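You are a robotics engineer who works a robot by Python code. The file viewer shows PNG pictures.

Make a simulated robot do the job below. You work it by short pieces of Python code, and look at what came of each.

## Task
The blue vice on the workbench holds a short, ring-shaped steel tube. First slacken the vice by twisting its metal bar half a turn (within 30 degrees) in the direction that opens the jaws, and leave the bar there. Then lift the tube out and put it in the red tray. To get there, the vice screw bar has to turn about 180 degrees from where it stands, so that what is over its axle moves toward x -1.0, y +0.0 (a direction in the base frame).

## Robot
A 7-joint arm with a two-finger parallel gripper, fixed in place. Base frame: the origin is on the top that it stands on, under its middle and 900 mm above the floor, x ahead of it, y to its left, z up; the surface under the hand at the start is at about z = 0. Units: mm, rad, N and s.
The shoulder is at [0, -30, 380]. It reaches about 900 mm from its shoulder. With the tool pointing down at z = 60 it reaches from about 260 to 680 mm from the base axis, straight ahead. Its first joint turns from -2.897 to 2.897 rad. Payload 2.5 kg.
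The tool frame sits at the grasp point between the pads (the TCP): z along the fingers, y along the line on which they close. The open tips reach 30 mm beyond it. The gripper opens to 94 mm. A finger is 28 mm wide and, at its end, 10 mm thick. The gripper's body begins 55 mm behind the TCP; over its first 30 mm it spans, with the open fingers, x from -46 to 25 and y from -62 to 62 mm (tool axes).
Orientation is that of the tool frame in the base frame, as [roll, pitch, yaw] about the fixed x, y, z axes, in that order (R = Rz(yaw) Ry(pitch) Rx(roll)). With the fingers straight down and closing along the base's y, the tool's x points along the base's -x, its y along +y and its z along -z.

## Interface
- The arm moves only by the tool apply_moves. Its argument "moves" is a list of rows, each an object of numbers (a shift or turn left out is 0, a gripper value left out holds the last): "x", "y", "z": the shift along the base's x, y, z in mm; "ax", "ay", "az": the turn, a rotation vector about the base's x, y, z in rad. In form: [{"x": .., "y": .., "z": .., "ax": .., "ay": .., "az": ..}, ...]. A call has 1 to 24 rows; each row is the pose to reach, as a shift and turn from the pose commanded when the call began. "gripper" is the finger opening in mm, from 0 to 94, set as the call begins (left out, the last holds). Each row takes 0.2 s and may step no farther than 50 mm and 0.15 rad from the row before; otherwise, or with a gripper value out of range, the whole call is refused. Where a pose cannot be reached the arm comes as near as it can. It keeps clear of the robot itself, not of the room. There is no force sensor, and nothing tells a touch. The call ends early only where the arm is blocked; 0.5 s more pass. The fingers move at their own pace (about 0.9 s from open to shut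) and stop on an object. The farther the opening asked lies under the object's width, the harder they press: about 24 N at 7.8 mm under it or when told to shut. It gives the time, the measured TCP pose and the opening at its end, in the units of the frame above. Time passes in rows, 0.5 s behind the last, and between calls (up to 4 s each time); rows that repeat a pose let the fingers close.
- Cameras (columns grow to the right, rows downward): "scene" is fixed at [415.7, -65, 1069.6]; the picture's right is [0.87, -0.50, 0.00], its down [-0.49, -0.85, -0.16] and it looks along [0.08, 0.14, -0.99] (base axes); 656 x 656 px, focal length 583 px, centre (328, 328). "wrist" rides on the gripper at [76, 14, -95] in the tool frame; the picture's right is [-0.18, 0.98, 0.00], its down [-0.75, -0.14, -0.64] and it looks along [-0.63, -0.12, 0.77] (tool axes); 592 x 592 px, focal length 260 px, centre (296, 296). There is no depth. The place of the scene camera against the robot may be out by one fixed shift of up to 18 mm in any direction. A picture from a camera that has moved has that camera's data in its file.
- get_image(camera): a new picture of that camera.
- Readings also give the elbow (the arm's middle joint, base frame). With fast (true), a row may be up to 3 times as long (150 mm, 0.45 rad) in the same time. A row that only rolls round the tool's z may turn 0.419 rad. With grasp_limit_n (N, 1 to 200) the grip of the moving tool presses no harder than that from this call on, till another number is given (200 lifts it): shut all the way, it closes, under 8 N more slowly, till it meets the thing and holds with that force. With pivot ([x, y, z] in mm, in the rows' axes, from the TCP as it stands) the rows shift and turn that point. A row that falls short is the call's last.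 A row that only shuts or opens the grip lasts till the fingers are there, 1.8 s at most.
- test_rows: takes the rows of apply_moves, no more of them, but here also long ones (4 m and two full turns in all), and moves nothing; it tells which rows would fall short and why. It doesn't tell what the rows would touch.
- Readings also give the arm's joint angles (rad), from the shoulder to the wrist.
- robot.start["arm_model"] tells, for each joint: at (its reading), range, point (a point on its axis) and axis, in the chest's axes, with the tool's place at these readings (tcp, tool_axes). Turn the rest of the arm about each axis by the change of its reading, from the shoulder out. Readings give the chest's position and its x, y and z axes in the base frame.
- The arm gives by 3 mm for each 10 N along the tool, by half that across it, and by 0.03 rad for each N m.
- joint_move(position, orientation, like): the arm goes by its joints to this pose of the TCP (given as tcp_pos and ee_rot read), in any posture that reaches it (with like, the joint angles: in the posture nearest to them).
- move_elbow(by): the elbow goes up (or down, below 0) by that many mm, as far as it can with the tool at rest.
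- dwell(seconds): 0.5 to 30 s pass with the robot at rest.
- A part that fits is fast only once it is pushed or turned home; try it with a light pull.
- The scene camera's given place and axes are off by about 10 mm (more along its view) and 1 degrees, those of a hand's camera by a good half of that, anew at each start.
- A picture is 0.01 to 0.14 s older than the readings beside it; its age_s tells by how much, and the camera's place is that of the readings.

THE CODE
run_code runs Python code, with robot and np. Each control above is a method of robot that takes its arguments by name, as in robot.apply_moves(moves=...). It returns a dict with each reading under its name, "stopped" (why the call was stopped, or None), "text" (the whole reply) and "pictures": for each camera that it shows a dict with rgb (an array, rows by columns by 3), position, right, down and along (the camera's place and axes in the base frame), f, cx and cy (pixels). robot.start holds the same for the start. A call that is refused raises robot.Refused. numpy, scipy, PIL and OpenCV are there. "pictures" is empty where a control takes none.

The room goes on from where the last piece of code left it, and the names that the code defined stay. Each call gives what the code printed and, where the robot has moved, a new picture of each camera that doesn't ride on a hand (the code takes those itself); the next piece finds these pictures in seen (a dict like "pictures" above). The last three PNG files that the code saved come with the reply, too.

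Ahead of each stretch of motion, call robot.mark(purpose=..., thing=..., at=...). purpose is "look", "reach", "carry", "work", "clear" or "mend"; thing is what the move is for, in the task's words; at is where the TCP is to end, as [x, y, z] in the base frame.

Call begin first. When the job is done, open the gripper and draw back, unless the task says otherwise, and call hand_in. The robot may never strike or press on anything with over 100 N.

Request:
begin()

```text
The code runs in /workdir/runs/start0.
t: 0.0
tcp_pos: [501.2, -22.9, 339.8]
ee_rot: [-3.141, 0.0, -3.141]
width: 93.9
joint angles: [-0.037, 0.494, -0.03, 1.632, 0.016, 1.016, 0.002]
elbow: [204.1, -23.6, 684.2]
chest position: [0.8, 0.1, 379.5]
chest axes: [[1.0, -0.0002, 0.0], [0.0002, 1.0, 0.0], [0.0, 0.0, 1.0]]
at 0 s; pictures: scene
```

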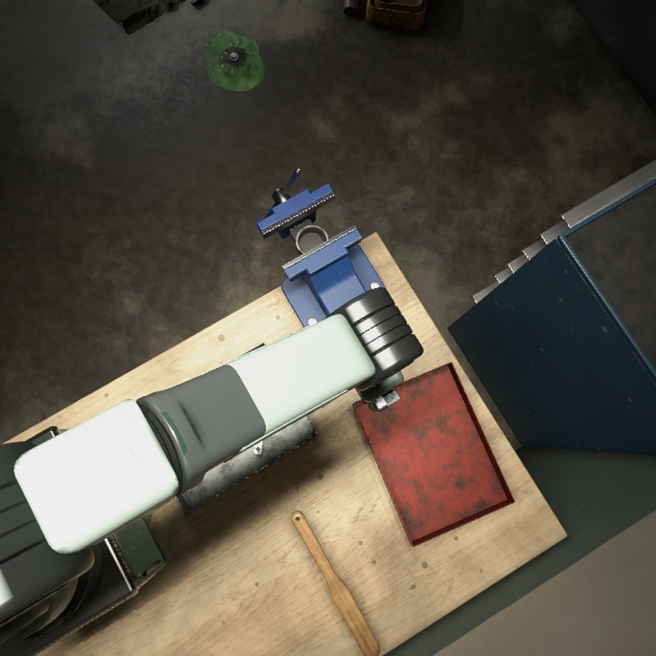

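```python
from PIL import Image
import json
for k,v in robot.start.items():
    if k!='pictures': print(k, v)
for k,p in robot.start['pictures'].items():
    print(k,{a:b for a,b in p.items() if a!='rgb'})
s=robot.start['pictures']['scene']
def crop(p,box,scale,name):
    im=Image.fromarray(np.array(p['rgb']).astype('uint8')).crop(box)
    im=im.resize((int(im.width*scale),int(im.height*scale)),Image.BICUBIC); im.save(name)
crop(s,(230,150,410,330),5,'s0.png')
r=robot.get_image(camera='wrist')
w0=r['pictures']['wrist']
print({a:b for a,b in w0.items() if a!='rgb'})
crop(w0,(0,0,592,592),1.7,'w0.png')
```

```text
stopped None
text t: 0.0
tcp_pos: [501.2, -22.9, 339.8]
ee_rot: [-3.141, 0.0, -3.141]
width: 93.9
joint angles: [-0.037, 0.494, -0.03, 1.632, 0.016, 1.016, 0.002]
elbow: [204.1, -23.6, 684.2]
chest position: [0.8, 0.1, 379.5]
chest axes: [[1.0, -0.0002, 0.0], [0.0002, 1.0, 0.0], [0.0, 0.0, 1.0]]
t 0.0
tcp_pos [501.2, -22.9, 339.8]
ee_rot [-3.141, 0.0, -3.141]
width 93.9
joint angles [-0.037, 0.494, -0.03, 1.632, 0.016, 1.016, 0.002]
elbow [204.1, -23.6, 684.2]
chest position [0.8, 0.1, 379.5]
chest axes [[1.0, -0.0002, 0.0], [0.0002, 1.0, 0.0], [0.0, 0.0, 1.0]]
arm_model {'at': [-0.0363, 0.49358, -0.02967, 1.63206, 0.01658, 1.01613, 0.00175], 'range': [[-2.86234, 2.86234], [-1.46608, 2.05949], [-2.56563, 2.56563], [0.03491, 2.56563], [-2.86234, 2.86234], [-2.00713, 2.00713], [-3.00197, 3.00197]], 'point': [[0.0, -30.0, -110.0], [0.0, -30.0, 0.0], [51.9, -28.1, 96.6], [206.0, -23.6, 304.4], [313.8, -22.8, 281.5], [501.3, -22.5, 165.3], [501.3, -22.5, 95.3]], 'axis': [[0.0, 0.0, -1.0], [-0.0363, 0.9993, 0.0], [0.4735, 0.0172, 0.8806], [-0.0103, 0.9998, -0.014], [0.8501, 0.0014, -0.5266], [-0.0016, 1.0, 0.0], [0.0001, 0.0, -1.0]], 'slides': [False, False, False, False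, False, False, False], 'tcp': [501.3, -22.5, -39.7], 'tool_axes': [[-1.0, 0.0003, -0.0001], [0.0003, 1.0, 0.0], [0.0001, 0.0, -1.0]]}
scene {'position': array([ 415.7,  -65. , 1069.6]), 'right': array([ 0.8652, -0.5015,  0.    ]), 'down': array([-0.495 , -0.854 , -0.1605]), 'along': array([ 0.0805,  0.1388, -0.987 ]), 'f': 583.4, 'cx': 328.0, 'cy': 328.0, 'age_s': 0.02}
wrist {'position': array([425.6,  -7.3, 435. ]), 'right': array([1.834e-01, 9.830e-01, 4.000e-04]), 'down': array([ 0.7538, -0.1408,  0.6418]), 'along': array([ 0.631 , -0.1174, -0.7668]), 'f': 259.9, 'cx': 296.0, 'cy': 296.0, 'age_s': 0.037}
{'position': array([425.6,  -7.3, 435. ]), 'right': array([1.834e-01, 9.830e-01, 4.000e-04]), 'down': array([ 0.7538, -0.1408,  0.6418]), 'along': array([ 0.631 , -0.1174, -0.7668]), 'f': 259.9, 'cx': 296.0, 'cy': 296.0, 'age_s': 0.037}
at 0 s; pictures: s0.png, w0.png
```

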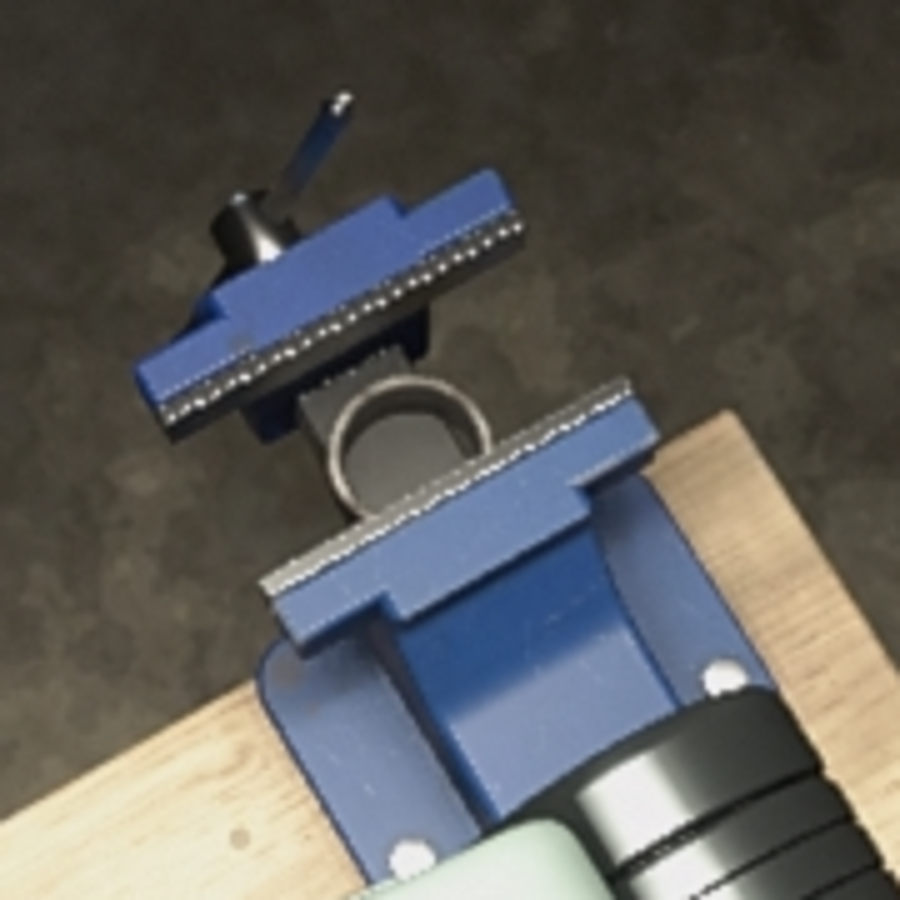

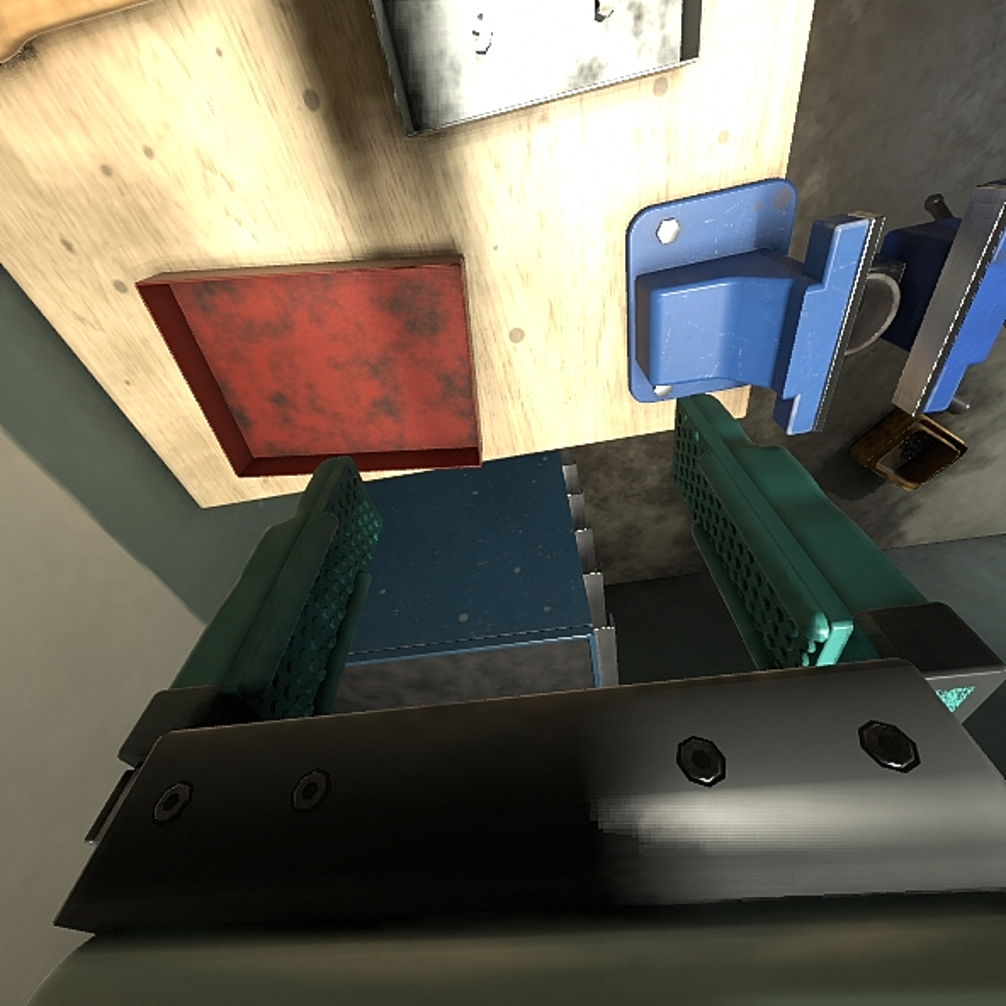

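```python
crop(w0,(440,90,592,290),5,'w0z.png')
crop(s,(250,155,350,265),9,'s0z.png')
def ray(p,u,v):
    d=np.array(p['along'])+(u-p['cx'])/p['f']*np.array(p['right'])+(v-p['cy'])/p['f']*np.array(p['down'])
    return np.array(p['position'],float),d/np.linalg.norm(d)
def onz(p,u,v,z):
    o,d=ray(p,u,v); return o+d*(z-o[2])/d[2]
def onplane(p,u,v,ax,val):
    o,d=ray(p,u,v); return o+d*(val-o[ax])/d[ax]
def tri(*obs):
    A=np.zeros((3,3));b=np.zeros(3);L=[]
    for p,u,v in obs:
        o,d=ray(p,u,v);M=np.eye(3)-np.outer(d,d);A+=M;b+=M@o;L.append((o,M))
    X=np.linalg.solve(A,b)
    return X.round(1),[round(float(np.linalg.norm(M@(X-o))),1) for o,M in L]
def proj(p,X):
    d=np.array(X,float)-np.array(p['position']);z=d@np.array(p['along'])
    return np.array([p['cx']+p['f']*(d@np.array(p['right']))/z,p['cy']+p['f']*(d@np.array(p['down']))/z])
k=1.7
print('bench corner',tri((s,376,232),(w0,748/k,417/k)))
print('bench corner2',tri((s,567,536),(w0,203/k,508/k)))
print('tray',tri((s,353,402),(w0,462/k,256/k)),tri((s,452,363),(w0,481/k,466/k)),tri((s,514,501),(w0,238/k,476/k)),tri((s,413,546),(w0,136/k,283/k)))
print('bolts',tri((s,230+412/5,150+858/5),(w0,668/k,230/k)),tri((s,230+725/5,150+678/5),(w0,662/k,390/k)))
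print('fixed jaw',tri((s,230+262/5,150+583/5),(w0,885/k,215/k)),tri((s,230+626/5,150+378/5),(w0,822/k,431/k)))
```

```text
bench corner (array([658.1, 177.6,  78.4]), [3.5, 3.5])
bench corner2 (array([ 682.2, -424.2,   38.9]), [13.4, 13.4])
tray (array([474.2, -50.5, 112.7]), [8.7, 8.7]) (array([645.1, -76.2, 107.8]), [7.7, 7.7]) (array([ 625.8, -321.9,   78.5]), [11.1, 11.1]) (array([ 448.9, -307.8,   59.2]), [12.4, 12.4])
bolts (array([479.1,  81.4, 145.9]), [6.8, 6.8]) (array([599.4,  89.8, 112.3]), [2.9, 2.9])
fixed jaw (array([483.7, 179.1, 172.3]), [8.7, 8.7]) (array([611.8, 178.1, 177.8]), [4.7, 4.7])
at 0 s; pictures: w0z.png, s0z.png
```

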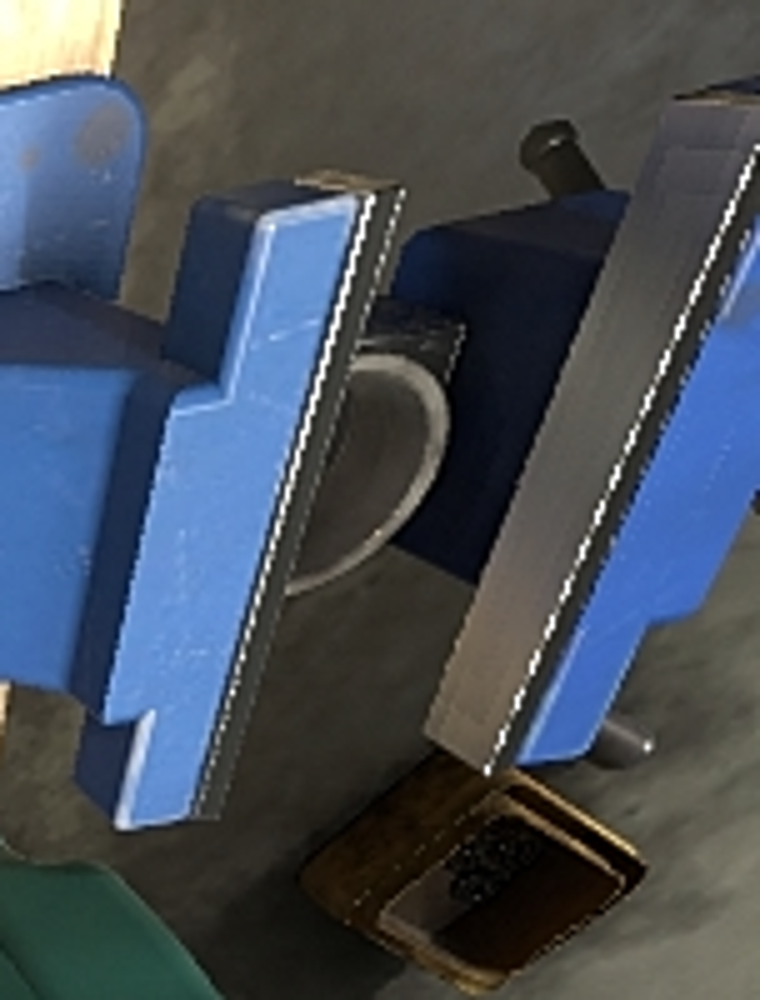

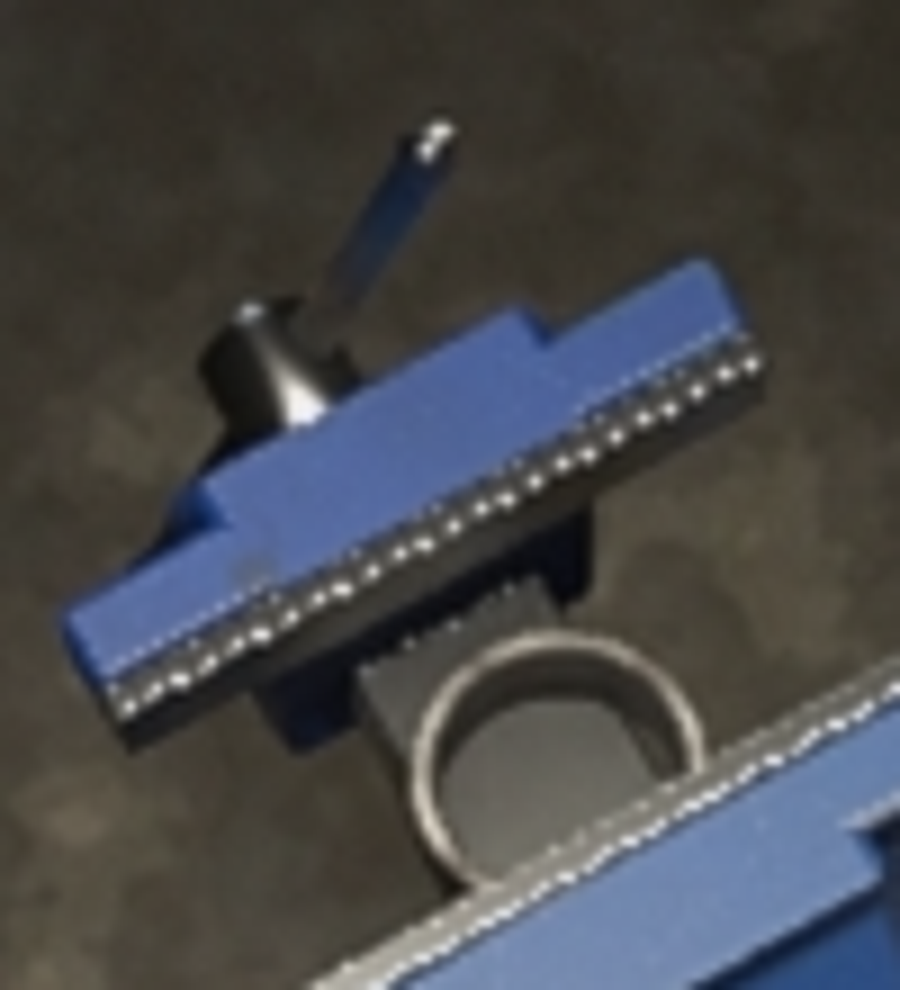

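```python
np.set_printoptions(precision=1,suppress=True)
pairs={'c1':((376,232),(748/k,417/k),0),'c2':((567,536),(203/k,508/k),0),
'trayA':((353,402),(462/k,256/k),30),'trayB':((452,363),(481/k,466/k),30),'trayC':((514,501),(238/k,476/k),30),'trayD':((413,546),(136/k,283/k),30),
'bolt1':((230+412/5,150+858/5),(668/k,230/k),18),'bolt2':((230+725/5,150+678/5),(662/k,390/k),18),'knot':((230+240/5,150+836/5),(724/k,136/k),0)}
for n,(a,b,z) in pairs.items(): print(n,onz(s,*a,z),onz(w0,*b,z))
crop(s,(330,340,600,600),3.6,'s1.png')
crop(s,(150,250,400,520),3.6,'s2.png')
crop(w0,(40,0,480,320),2.3,'w1.png')
```

```text
c1 [675.3 200.1   0. ] [711.2 214.5   0. ]
c2 [ 680.4 -445.1    0. ] [ 720.1 -457.6    0. ]
trayA [472.2 -55.7  30. ] [494.7 -54.2  30. ]
trayB [660.5 -84.8  30. ] [701.1 -83.7  30. ]
trayC [ 626.3 -340.7   30. ] [ 663.9 -358.2   30. ]
trayD [ 437.1 -316.6   30. ] [ 463.9 -329.3   30. ]
bolt1 [482.7 107.5  18. ] [509.2 113.2  18. ]
bolt2 [616.4 108.   18. ] [651.2 114.5  18. ]
knot [432.6 149.8   0. ] [457.8 157.    0. ]
at 0 s; pictures: s1.png, s2.png, w1.png
```

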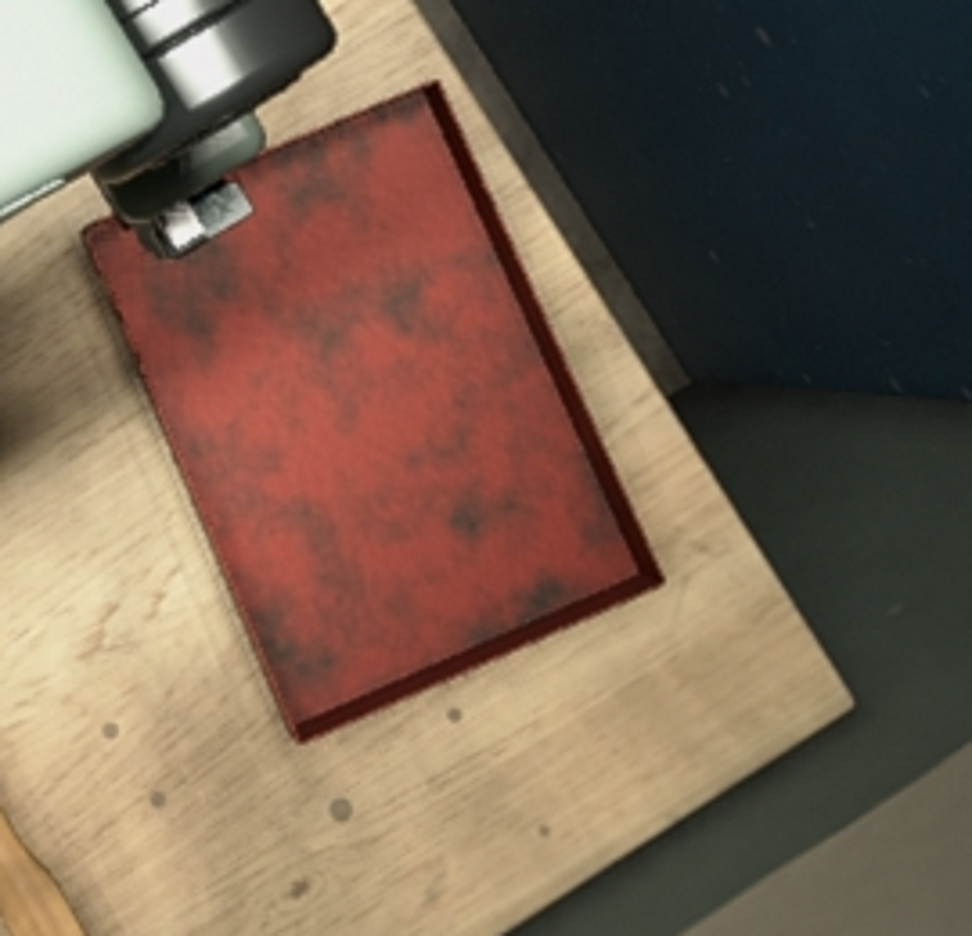

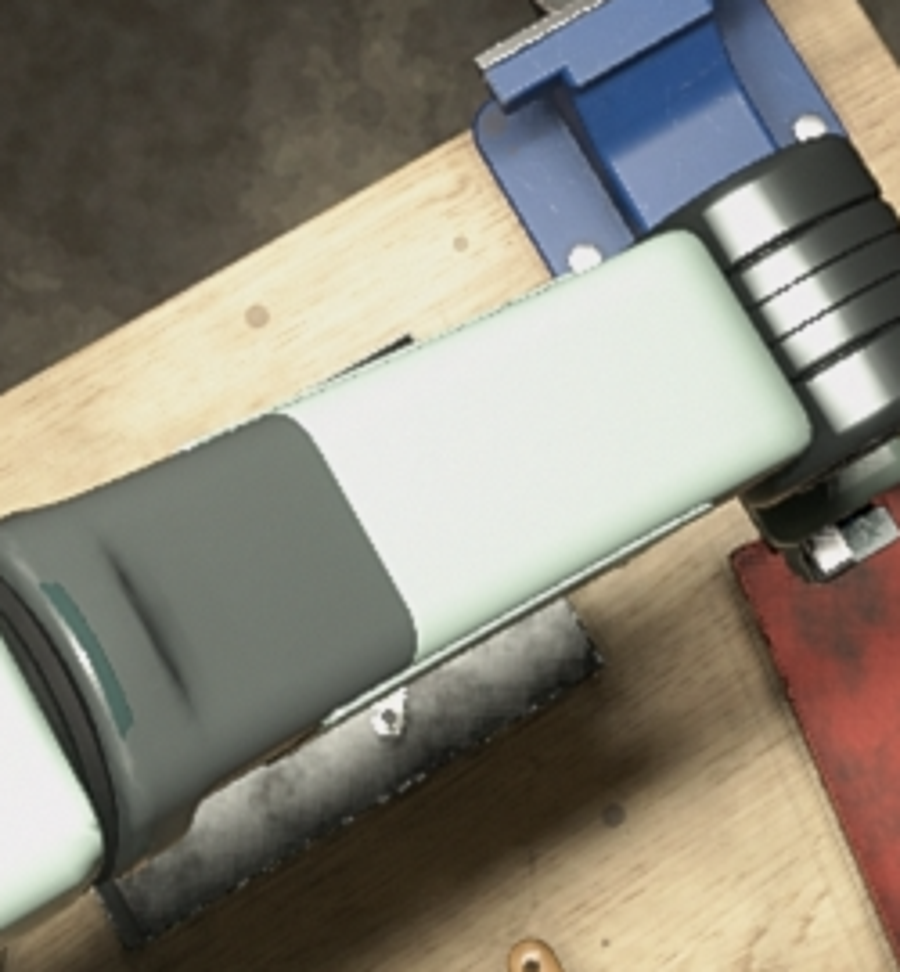

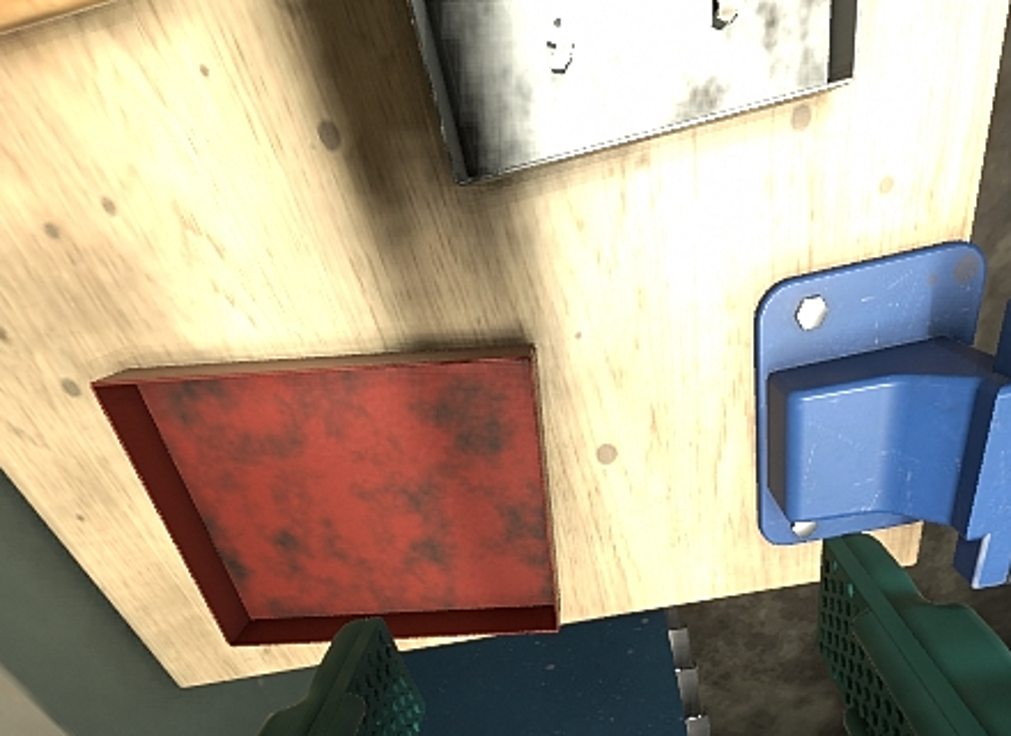

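```python
from scipy.spatial.transform import Rotation as Rot, Slerp
from scipy.optimize import least_squares
am=robot.start['arm_model']; q0=np.array(am['at']); PT=np.array(am['point']); AX=np.array(am['axis']); AX/=np.linalg.norm(AX,axis=1)[:,None]
CH=np.array([0,0,379.5]); QR=np.array(am['range'])
R0=np.diag([-1.,1,-1])
def fk(q):
    R=np.eye(3);t=np.zeros(3);pts=[]
    for i in range(7):
        pts.append(R@PT[i]+t+CH)
        Ri=Rot.from_rotvec(AX[i]*(q[i]-q0[i])).as_matrix()
        t=t+R@(PT[i]-Ri@PT[i]); R=R@Ri
    return R@np.array(am['tcp'])+t+CH, R@R0, np.array(pts)
def ik(p,R,qs):
    def f(q):
        a,b,_=fk(q); return np.r_[a-p,200*Rot.from_matrix(b@R.T).as_rotvec(),2*(q-qs)]
    r=least_squares(f,np.clip(qs,QR[:,0]+1e-3,QR[:,1]-1e-3),bounds=(QR[:,0],QR[:,1])); return r.x,np.linalg.norm(r.fun[:6])
def Ry(deg): return Rot.from_euler('y',deg,degrees=True).as_matrix()
def Rz(deg): return Rot.from_euler('z',deg,degrees=True).as_matrix()
def Rx(deg): return Rot.from_euler('x',deg,degrees=True).as_matrix()
cmdP=np.array([501.2,-22.7,339.8]); cmdR=R0.copy()
def torows(poses):
    rows=[]
    for p,R in poses:
        d=np.array(p)-cmdP; v=Rot.from_matrix(R@cmdR.T).as_rotvec()
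        rows.append(dict(x=float(d[0]),y=float(d[1]),z=float(d[2]),ax=float(v[0]),ay=float(v[1]),az=float(v[2])))
    return rows
H=np.array([560,342,55.])
poses=[(np.array([500,205,305.]),R0),(np.array([520,340,240.]),Ry(-15)@R0)]
for th,g in zip(np.linspace(30,-150,7),np.linspace(-20,-90,7)):
    poses.append((H+62*np.array([np.sin(np.radians(th)),0,np.cos(np.radians(th))]),Ry(g)@R0))
q=q0.copy()
np.set_printoptions(precision=2,suppress=True)
for p,R in poses:
    q,e=ik(p,R,q); pts=fk(q)[2]; print(p,q,round(e,2),'elbow',pts[3].round(0),'wrist',pts[5].round(0))
print(robot.test_rows(moves=torows(poses))['text'])
```

```text
[500. 205. 305.] [-0.44  0.66 -0.    1.44  0.    1.03  0.44] 0.02 elbow [231.  79. 644.] wrist [500. 205. 510.]
[520. 340. 240.] [-0.74  0.88 -0.12  1.28 -0.1   0.78  0.73] 0.02 elbow [228. 172. 585.] wrist [467. 340. 438.]
[591.   342.   108.69] [-0.69  1.24 -0.15  0.98 -0.11  0.65  0.74] 0.02 elbow [280. 192. 464.] wrist [521. 342. 301.]
[560. 342. 117.] [-0.91  1.15 -0.39  1.31 -0.12  0.32  0.92] 0.03 elbow [224. 236. 499.] wrist [452. 342. 291.]
[529.   342.   108.69] [-1.21  1.23 -0.7   1.52 -0.    0.06  1.08] 0.03 elbow [149. 293. 474.] wrist [388. 342. 258.]
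[506.31 342.    86.  ] [-1.45  1.47 -0.94  1.61  0.2  -0.08  1.23] 0.02 elbow [ 73. 330. 393.] wrist [338. 342. 204.]
[498. 342.  55.] [-1.62  1.81 -1.14  1.57  0.41 -0.05  1.4 ] 0.03 elbow [ 15. 322. 276.] wrist [310. 342. 136.]
[506.31 342.    24.  ] [-1.44  1.74 -0.82  1.41  1.53 -0.57  0.09] 0.16 elbow [ 72. 320. 293.] wrist [306. 342.  66.]
[529.   342.     1.31] [-1.34  1.9  -0.81  1.14  1.67 -0.82 -0.05] 0.03 elbow [105. 293. 238.] wrist [324. 342.   1.]
every row is in reach
at 0 s; pictures: scene
```

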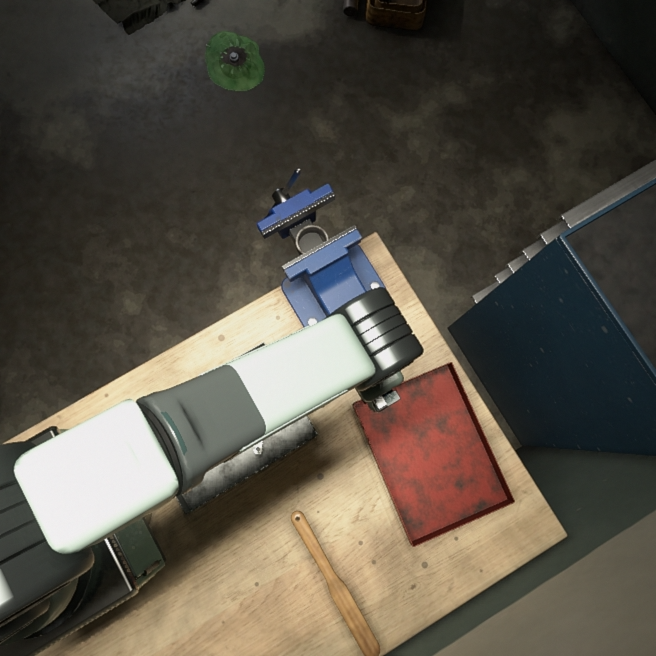

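```python
from scipy.interpolate import CubicSpline, PchipInterpolator
last=None
def go(poses,**kw):
    global cmdP,cmdR,last
    r=robot.apply_moves(moves=torows(poses),**kw)
    last=r
    print({k:r[k] for k in ('t','tcp_pos','ee_rot','width','joint angles','elbow','stopped')})
    if r['stopped'] is None:
        cmdP=np.array(poses[-1][0],float); cmdR=poses[-1][1].copy()
    else:
        print(r['text'])
    return r
def ease(n,a=0.3):
    # trapezoid speed profile
    t=np.linspace(0,1,2001); v=np.minimum(1,np.minimum(t/a,(1-t)/a)); c=np.cumsum(v); c=(c-c[0])/(c[-1]-c[0])
    return np.interp(np.arange(1,n+1)/n,t,c)
def path(way,step=40,rstep=0.12,nmin=3,a=0.3):
    P=[cmdP]+[np.array(w[0],float) for w in way]; Rs=[cmdR]+[w[1] for w in way]
    L=[0]
    for i in range(1,len(P)):
        L.append(L[-1]+max(np.linalg.norm(P[i]-P[i-1])/step,Rot.from_matrix(Rs[i]@Rs[i-1].T).magnitude()/rstep,1e-3))
    L=np.array(L); n=max(nmin,int(np.ceil(L[-1]/(1-a))))
    f=PchipInterpolator(L,np.array(P)); sl=Slerp(L,Rot.from_matrix(np.array(Rs)))
    return [(f(u),sl(min(u,L[-1])).as_matrix()) for u in ease(n,a)*L[-1]]
def wrist(name=None,scale=1.7):
    p=robot.get_image(camera='wrist')['pictures']['wrist']
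    if name: crop(p,(0,0,592,592),scale,name)
    return p
robot.mark(purpose='reach',thing='vice screw bar',at=[500,205,300])
go(path([([500,205,300],R0)]),gripper=60)
w1=wrist('w1.png'); s1=robot.get_image(camera='scene')['pictures']['scene']; r1=last
```

```text
{'t': 2.3, 'tcp_pos': [500.2, 204.1, 300.4], 'ee_rot': [-3.141, 0.0, 3.14], 'width': 60.3, 'joint angles': [-0.429, 0.672, 0.016, 1.45, -0.012, 1.021, 0.449], 'elbow': [232.5, 79.3, 645.4], 'stopped': None}
at 2 s; pictures: scene, w1.png
```

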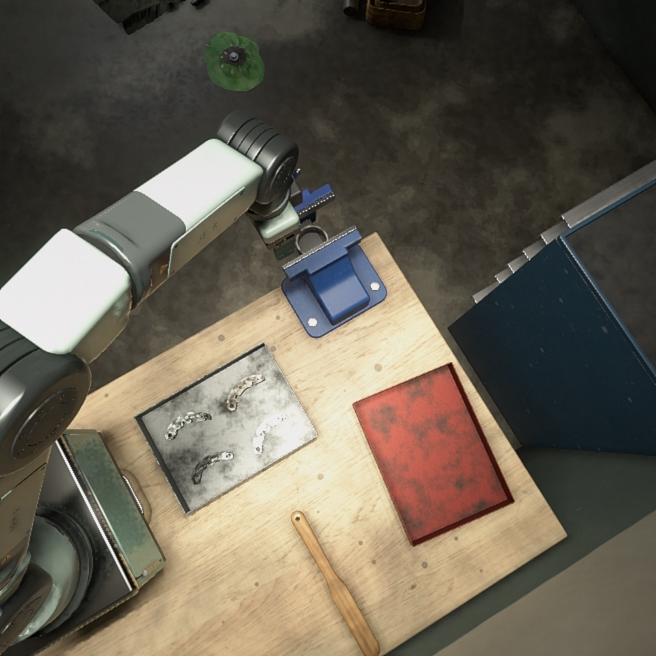

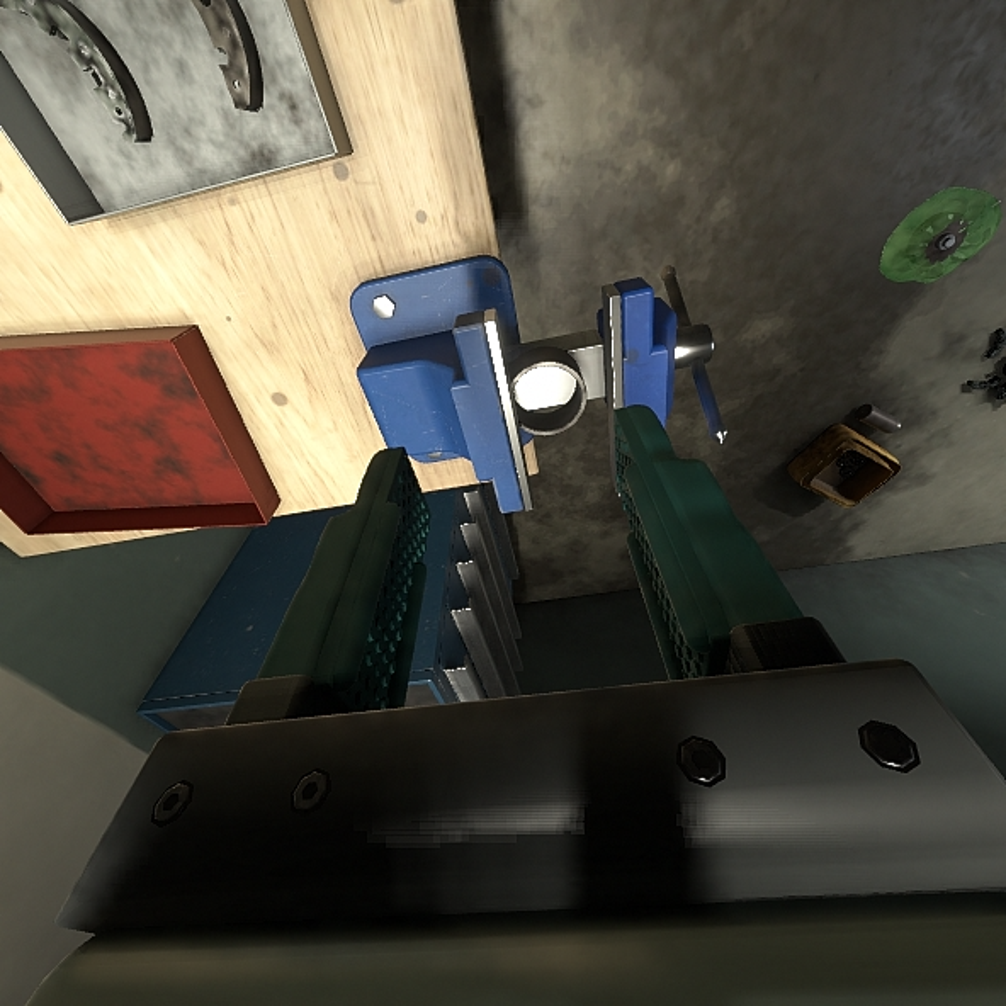

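```python
crop(w1,(250,140,450,320),5,'w1z.png')
crop(w1,(0,0,330,340),3,'w1a.png')
crop(s1,(120,210,400,530),3,'s1a.png')
```

```text
at 2 s; pictures: w1z.png, w1a.png, s1a.png
```

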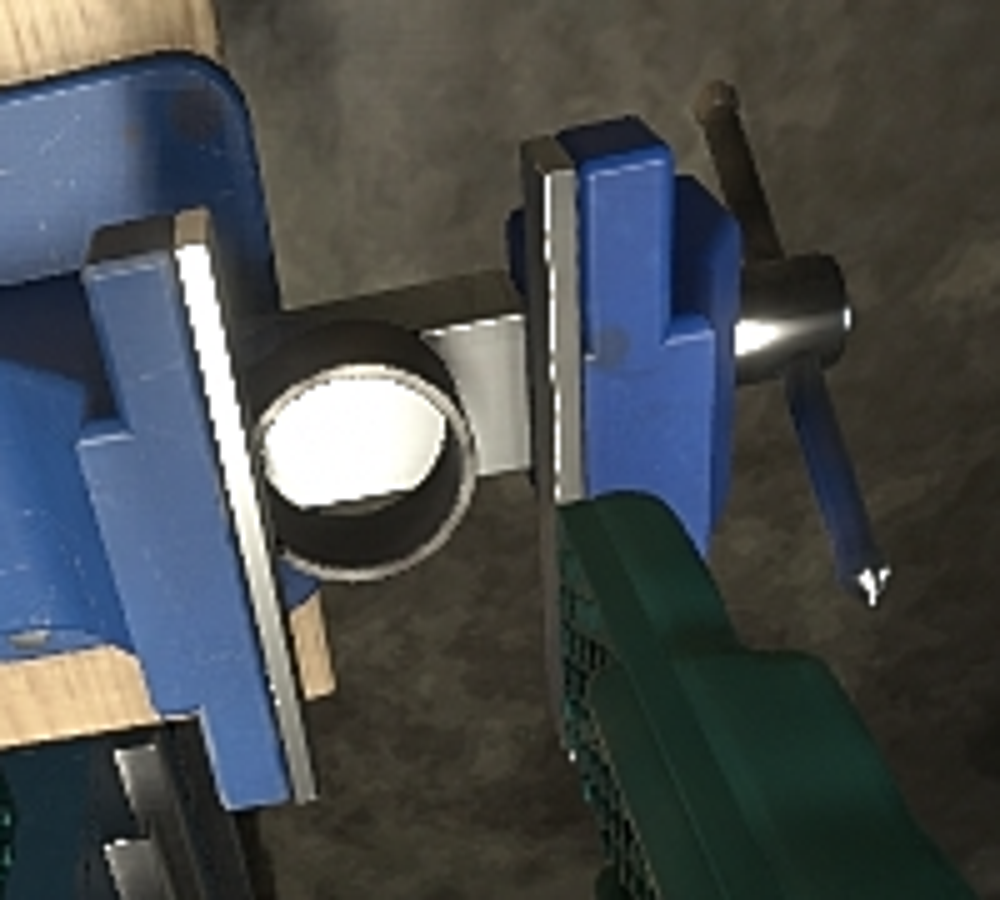

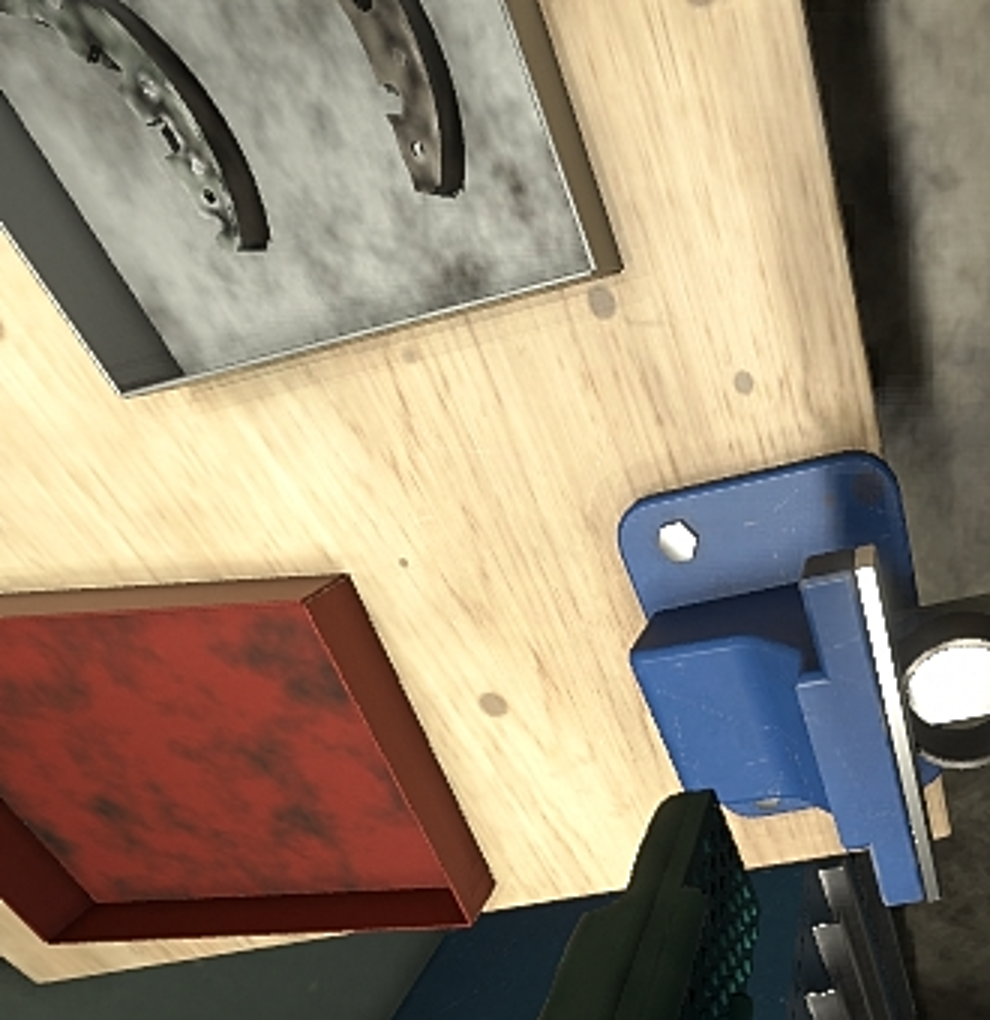

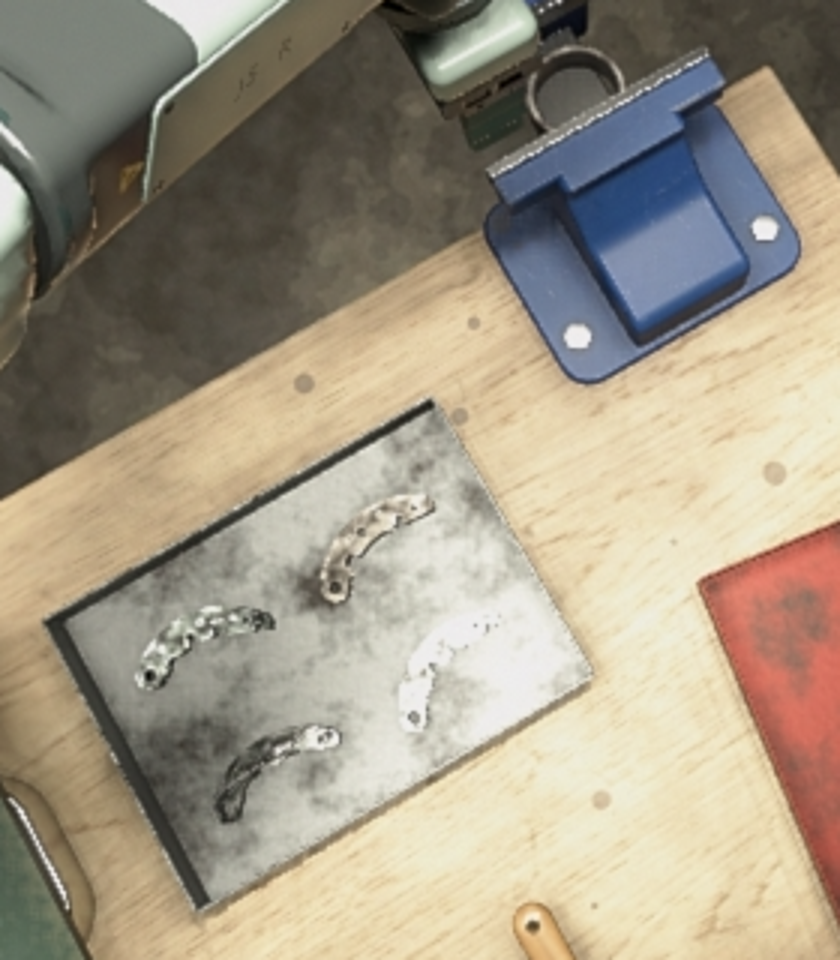

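```python
def C(x0,y0,sc): return lambda x,y:(x0+x/sc,y0+y/sc)
S1a=C(120,210,3);S1=C(330,340,3.6);S0=C(230,150,5);S0z=C(250,155,9);W0c=C(40,0,2.3);W0z=C(440,90,5);W1a=C(0,0,3);W1z=C(250,140,5)
cams={'s':s,'w0':w0,'w1':w1}
OBS={
'kA':{'s':S1a(474,323),'w0':W0c(886,185),'w1':W1a(743,382)},
'kB':{'s':S1a(460,415),'w0':W0c(801,116),'w1':W1a(600,302)},
'kC':{'s':S1a(774,473),'w0':W0c(606,454),'w1':W1a(493,704)},
'kD':{'s':S1a(674,542),'w0':W0c(578,335),'w1':W1a(403,562)},
'kE':{'s':S1a(601,799),'w0':W0c(329,135)},
'kF':{'s':S1a(594,906),'w0':W0c(204,70)},
'kG':{'s':S1(111,730),'w0':W0c(109,206)},
'kH':{'s':S1(158,799),'w0':W0c(51,230)},
'kI':{'s':S1(341,810),'w0':W0c(70,387)},
'kJ':{'s':S1(544,831),'w0':W0c(80,518)},
'kc1':{'s':S1a(768,66),'w0':(748/1.7,417/1.7),'w1':W1z(335,692)},
'kc2':{'s':S1(855,705),'w0':W0c(182,688),'w1':W1a(38,983)},
'bolt1':{'s':S1a(577,336),'w0':W0c(811,313),'w1':W1a(677,541)},
'g1':{'s':S1a(432,399),'w0':W0c(853,77),'w1':W1a(594,271)},
'g2':{'s':S1a(594,676),'w0':W0c(459,183),'w1':W1a(122,396)},
'tA':{'s':S1a(698,582),'w0':W0c(531,357),'w1':W1a(304,600)},
'tB':{'s':S1(438,81),'w0':W0c(557,631),'w1':W1a(469,925)},
'tC':{'s':S1(663,580),'w0':W0c(231,645),'w1':W1a(50,942)},
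'tD':{'s':S1(301,742),'w0':W0c(93,384)},
'fj1':{'s':S0(260,582),'w0':W0z(405,188),'w1':W1z(208,243)},
'fj2':{'s':S0(626,377),'w0':W0z(218,818),'w1':W1z(317,798)},
'mj1':{'s':S0z(118,718),'w1':W1z(544,172)},
'mj2':{'s':S0z(762,368),'w0':W0z(487,775),'w1':W1z(570,758)},
'barLo':{'w0':W0z(550,148),'w1':W1z(716,103)},
'barHi':{'s':S0z(430,143),'w0':W0z(632,745),'w1':W1z(864,578)},
}
def corr(p,e):
    B=np.array([p['right'],p['down'],p['along']],float).T
    U,_,Vt=np.linalg.svd(B);B=U@Vt
    B2=B@Rot.from_rotvec(e[3:6]).as_matrix()
    q=dict(p);q['position']=np.array(p['position'])+B@e[:3];q['right'],q['down'],q['along']=B2.T
    return q
ES=np.zeros(6);EW=np.zeros(6);PTS={}
def bundle(extra=None,show=True):
    global ES,EW,PTS,CC
    names=list(OBS); cn=[c for c in cams if c[0]=='w']
    X0=np.array([PTS.get(n,tri(*[(cams[c],*uv) for c,uv in OBS[n].items()])[0]) for n in names])
    def unpack(x):
        cc={c:corr(cams[c],x[:6] if c[0]=='s' else x[6:12]+x[13+6*cn.index(c):19+6*cn.index(c)]) for c in cams}
        return cc,dict(zip(names,x[13+6*len(cn):].reshape(-1,3)))
    def f(x):
        cc,P=unpack(x); r=[x[:3]/12,x[3:6]/0.012,x[6:9]/4,x[9:12]/0.008,[x[12]/5]]
        for i in range(len(cn)): r+= [x[13+6*i:16+6*i]/0.4,x[16+6*i:19+6*i]/0.001]
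        for n in names:
            for c,uv in OBS[n].items(): r.append((proj(cc[c],P[n])-uv)/0.5)
            if n[0]=='k': r.append([(P[n][2]-x[12])/0.3])
        if extra: r.append(extra(P,cc))
        return np.concatenate(r)
    x0=np.r_[ES,EW,0,np.zeros(6*len(cn)),X0.ravel()]
    res=least_squares(f,x0,loss='soft_l1',f_scale=2,x_scale='jac')
    x=res.x;ES=x[:6];EW=x[6:12];CC,PTS=unpack(x)
    cov=np.linalg.inv(res.jac.T@res.jac);sd=np.sqrt(np.diag(cov))[13+6*len(cn):].reshape(-1,3)
    print('scene',ES[:3],np.degrees(ES[3:]),'wrist',EW[:3],np.degrees(EW[3:]),'bench z',round(x[12],1))
    if show:
        for i,n in enumerate(names): print(n,PTS[n].round(1),'sd',sd[i].round(1),{c:round(float(np.linalg.norm(proj(CC[c],PTS[n])-uv)),1) for c,uv in OBS[n].items()})
bundle()
```

```text
scene [ 5.91  2.73 -9.79] [1.07 0.59 0.26] wrist [ 0.63 -3.72  3.66] [ 0.54 -0.14  0.41] bench z 7.3
kA [454.7 154.4   7.3] sd [4.9 4.1 3.9] {'s': 0.6, 'w0': 0.5, 'w1': 0.1}
kB [418.2 107.9   7.3] sd [5.  4.1 3.9] {'s': 1.0, 'w0': 0.7, 'w1': 0.4}
kC [567.7 -20.3   7.3] sd [5.1 4.2 3.9] {'s': 0.4, 'w0': 0.3, 'w1': 0.1}
kD [492.7 -25.1   7.3] sd [5.  4.1 3.9] {'s': 0.3, 'w0': 0.1, 'w1': 0.1}
kE [ 378.  -134.2    7.3] sd [5.1 4.2 3.9] {'s': 0.2, 'w0': 0.2}
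kF [ 344.  -184.4    7.3] sd [5.2 4.3 3.9] {'s': 0.3, 'w0': 0.1}
kG [ 381.9 -267.2    7.3] sd [5.2 4.5 3.9] {'s': 0.1, 'w0': 0.1}
kH [ 385.  -306.3    7.3] sd [5.2 4.6 3.9] {'s': 0.1, 'w0': 0.1}
kI [ 458.7 -355.5    7.3] sd [5.3 4.7 3.9] {'s': 0.1, 'w0': 0.0}
kJ [ 538.6 -413.6    7.3] sd [5.4 4.9 3.9] {'s': 0.2, 'w0': 0.2}
kc1 [700.  206.9   7.3] sd [5.4 4.3 3.9] {'s': 0.6, 'w0': 0.6, 'w1': 0.4}
kc2 [ 701.6 -442.     7.3] sd [5.7 5.1 3.9] {'s': 0.3, 'w0': 0.7, 'w1': 0.3}
bolt1 [504.5 111.1  26.3] sd [4.9 4.1 4.2] {'s': 0.8, 'w0': 0.3, 'w1': 0.2}
g1 [409.9 120.4  44.7] sd [4.9 4.1 4. ] {'s': 0.4, 'w0': 0.6, 'w1': 0.8}
g2 [410.9 -68.5  46.2] sd [4.9 4.1 4. ] {'s': 0.7, 'w0': 0.5, 'w1': 0.1}
tA [491.9 -52.9  44.8] sd [4.9 4.1 4.1] {'s': 0.8, 'w0': 0.5, 'w1': 0.0}
tB [679.9 -80.2  47.9] sd [5.1 4.2 4.2] {'s': 0.3, 'w0': 0.1, 'w1': 0.3}
tC [ 644.  -335.3   47.2] sd [5.3 4.6 4.1] {'s': 0.2, 'w0': 0.1, 'w1': 0.2}
tD [ 457.  -310.6   44.1] sd [5.1 4.6 4.4] {'s': 0.2, 'w0': 0.1}
fj1 [500.3 202.2 131.8] sd [4.7 4.  3.9] {'s': 0.1, 'w0': 0.1, 'w1': 0.1}
fj2 [642.5 202.1 132.3] sd [4.8 4.1 4.1] {'s': 0.7, 'w0': 0.4, 'w1': 0.4}
mj1 [499.8 265.9 132.9] sd [4.8 4.1 5.4] {'s': 0.2, 'w1': 0.1}
mj2 [641.  266.1 132.9] sd [4.8 4.1 4.1] {'s': 0.6, 'w0': 0.4, 'w1': 0.3}
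barLo [533.4 339.1 -11.2] sd [5.  4.3 4.7] {'w0': 0.2, 'w1': 0.2}
barHi [656.5 366.3  51.2] sd [6.  5.8 5.9] {'s': 17.0, 'w0': 22.8, 'w1': 2.0}
at 2 s; pictures: none, as the robot has not moved
```

```python
del OBS['barHi']['w0']; PTS.pop('barHi')
bundle()
a,b=PTS['barLo'],PTS['barHi']; print('mid',(a+b)/2,'len',np.linalg.norm(a-b),'angle',np.degrees(np.arctan2((b-a)[0],(b-a)[2])))
for nm,uv in {'hub front':W1z(845,312),'hub top':W1z(790,316),'body front top':W1z(712,330),'wing front':W1z(668,160)}.items():
    print(nm,[onz(CC['w1'],*uv,z).round(1) for z in (52,132)])
```

```text
scene [ 6.01 -9.18 -7.14] [0.3  0.57 0.31] wrist [-0.59 -4.05  3.15] [ 0.58 -0.23  0.42] bench z 7.0
kA [453.6 152.7   7. ] sd [4.9 4.1 3.9] {'s': 0.2, 'w0': 0.4, 'w1': 0.3}
kB [417.  106.3   7. ] sd [4.9 4.1 3.9] {'s': 0.7, 'w0': 0.6, 'w1': 0.3}
kC [566.4 -22.2   7. ] sd [5.1 4.1 3.9] {'s': 0.4, 'w0': 0.3, 'w1': 0.0}
kD [491.4 -26.9   7. ] sd [5.  4.1 3.9] {'s': 0.2, 'w0': 0.1, 'w1': 0.1}
kE [ 376.5 -135.9    7. ] sd [5.1 4.2 3.9] {'s': 0.3, 'w0': 0.2}
kF [ 342.3 -186.1    7. ] sd [5.2 4.3 3.9] {'s': 0.3, 'w0': 0.1}
kG [ 380.2 -269.2    7. ] sd [5.2 4.5 3.9] {'s': 0.1, 'w0': 0.1}
kH [ 383.3 -308.4    7. ] sd [5.2 4.6 3.9] {'s': 0.1, 'w0': 0.1}
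kI [ 457.  -357.8    7. ] sd [5.3 4.7 3.9] {'s': 0.1, 'w0': 0.1}
kJ [ 537.1 -416.2    7. ] sd [5.4 4.9 3.9] {'s': 0.2, 'w0': 0.1}
kc1 [698.5 204.6   7. ] sd [5.3 4.2 3.9] {'s': 0.7, 'w0': 0.6, 'w1': 0.1}
kc2 [ 700.3 -444.6    7. ] sd [5.7 5.1 3.9] {'s': 0.2, 'w0': 0.6, 'w1': 0.3}
bolt1 [503.5 109.4  25.8] sd [4.9 4.1 4.1] {'s': 0.6, 'w0': 0.3, 'w1': 0.1}
g1 [408.9 118.9  44.4] sd [4.8 4.  4. ] {'s': 0.4, 'w0': 0.5, 'w1': 0.6}
g2 [409.6 -69.9  46.6] sd [4.9 4.1 4. ] {'s': 0.5, 'w0': 0.4, 'w1': 0.1}
tA [490.7 -54.4  45.1] sd [4.9 4.1 4. ] {'s': 0.7, 'w0': 0.4, 'w1': 0.0}
tB [678.2 -81.7  48.3] sd [5.1 4.2 4.1] {'s': 0.2, 'w0': 0.1, 'w1': 0.1}
tC [ 642.4 -336.9   47.6] sd [5.3 4.7 4.1] {'s': 0.3, 'w0': 0.1, 'w1': 0.2}
tD [ 455.4 -312.1   44.6] sd [5.1 4.7 4.4] {'s': 0.3, 'w0': 0.2}
fj1 [499.6 200.8 131.2] sd [4.7 4.  3.9] {'s': 0.1, 'w0': 0.0, 'w1': 0.0}
fj2 [641.6 200.4 131.9] sd [4.8 4.1 4. ] {'s': 0.4, 'w0': 0.2, 'w1': 0.2}
mj1 [499.5 265.  130.4] sd [4.8 4.1 5.4] {'s': 0.0, 'w1': 0.0}
mj2 [640.2 264.3 132.5] sd [4.8 4.1 4.1] {'s': 1.1, 'w0': 0.5, 'w1': 0.6}
barLo [533.  338.2 -12.9] sd [5.  4.3 4.6] {'w0': 0.3, 'w1': 0.3}
barHi [609.6 338.6 119.1] sd [5.  4.3 4.7] {'s': 0.5, 'w1': 0.3}
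mid [571.29 338.39  53.12] len 152.59205111039185 angle 30.153764140777678
hub front [array([572.1, 353.9,  52. ]), array([536.9, 322.2, 132. ])]
hub top [array([570.4, 339.9,  52. ]), array([535.6, 311.6, 132. ])]
body front top [array([570.2, 320.1,  52. ]), array([535.4, 296.5, 132. ])]
wing front [array([525.6, 308.2,  52. ]), array([501.4, 287.3, 132. ])]
at 2 s; pictures: none, as the robot has not moved
```

```python
from PIL import ImageDraw
def Rof(r): return Rot.from_euler('xyz',r['ee_rot']).as_matrix()
def overlay(p,box,scale,name,lines=(),pts=(),gamma=1.0):
    a=np.array(p['rgb']).astype(float)/255
    im=Image.fromarray((a**gamma*255).astype('uint8')).crop(box)
    im=im.resize((int(im.width*scale),int(im.height*scale)),Image.BICUBIC); d=ImageDraw.Draw(im)
    T=lambda X:tuple((proj(p,X)-box[:2])*scale)
    for L in lines: d.line([T(X) for X in L],fill=(255,0,255),width=1)
    for X in pts:
        u,v=T(X); d.ellipse((u-3,v-3,u+3,v+3),outline=(255,255,0))
    im.save(name)
def fingers(r):
    P=np.array(r['tcp_pos']);R=Rof(r);w=r['width']/2
    return [[P+R@np.array([x,sg*w,z]) for x,z in ((14,-30),(14,30),(-14,30),(-14,-30))] for sg in (-1,1)]
overlay(CC['w0'],(130,215,510,420),3.6,'f0.png',fingers(robot.start),gamma=0.55)
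overlay(CC['w1'],(130,215,510,420),3.6,'f1.png',fingers(r1),gamma=0.55)
```

```text
at 2 s; pictures: f0.png, f1.png
```

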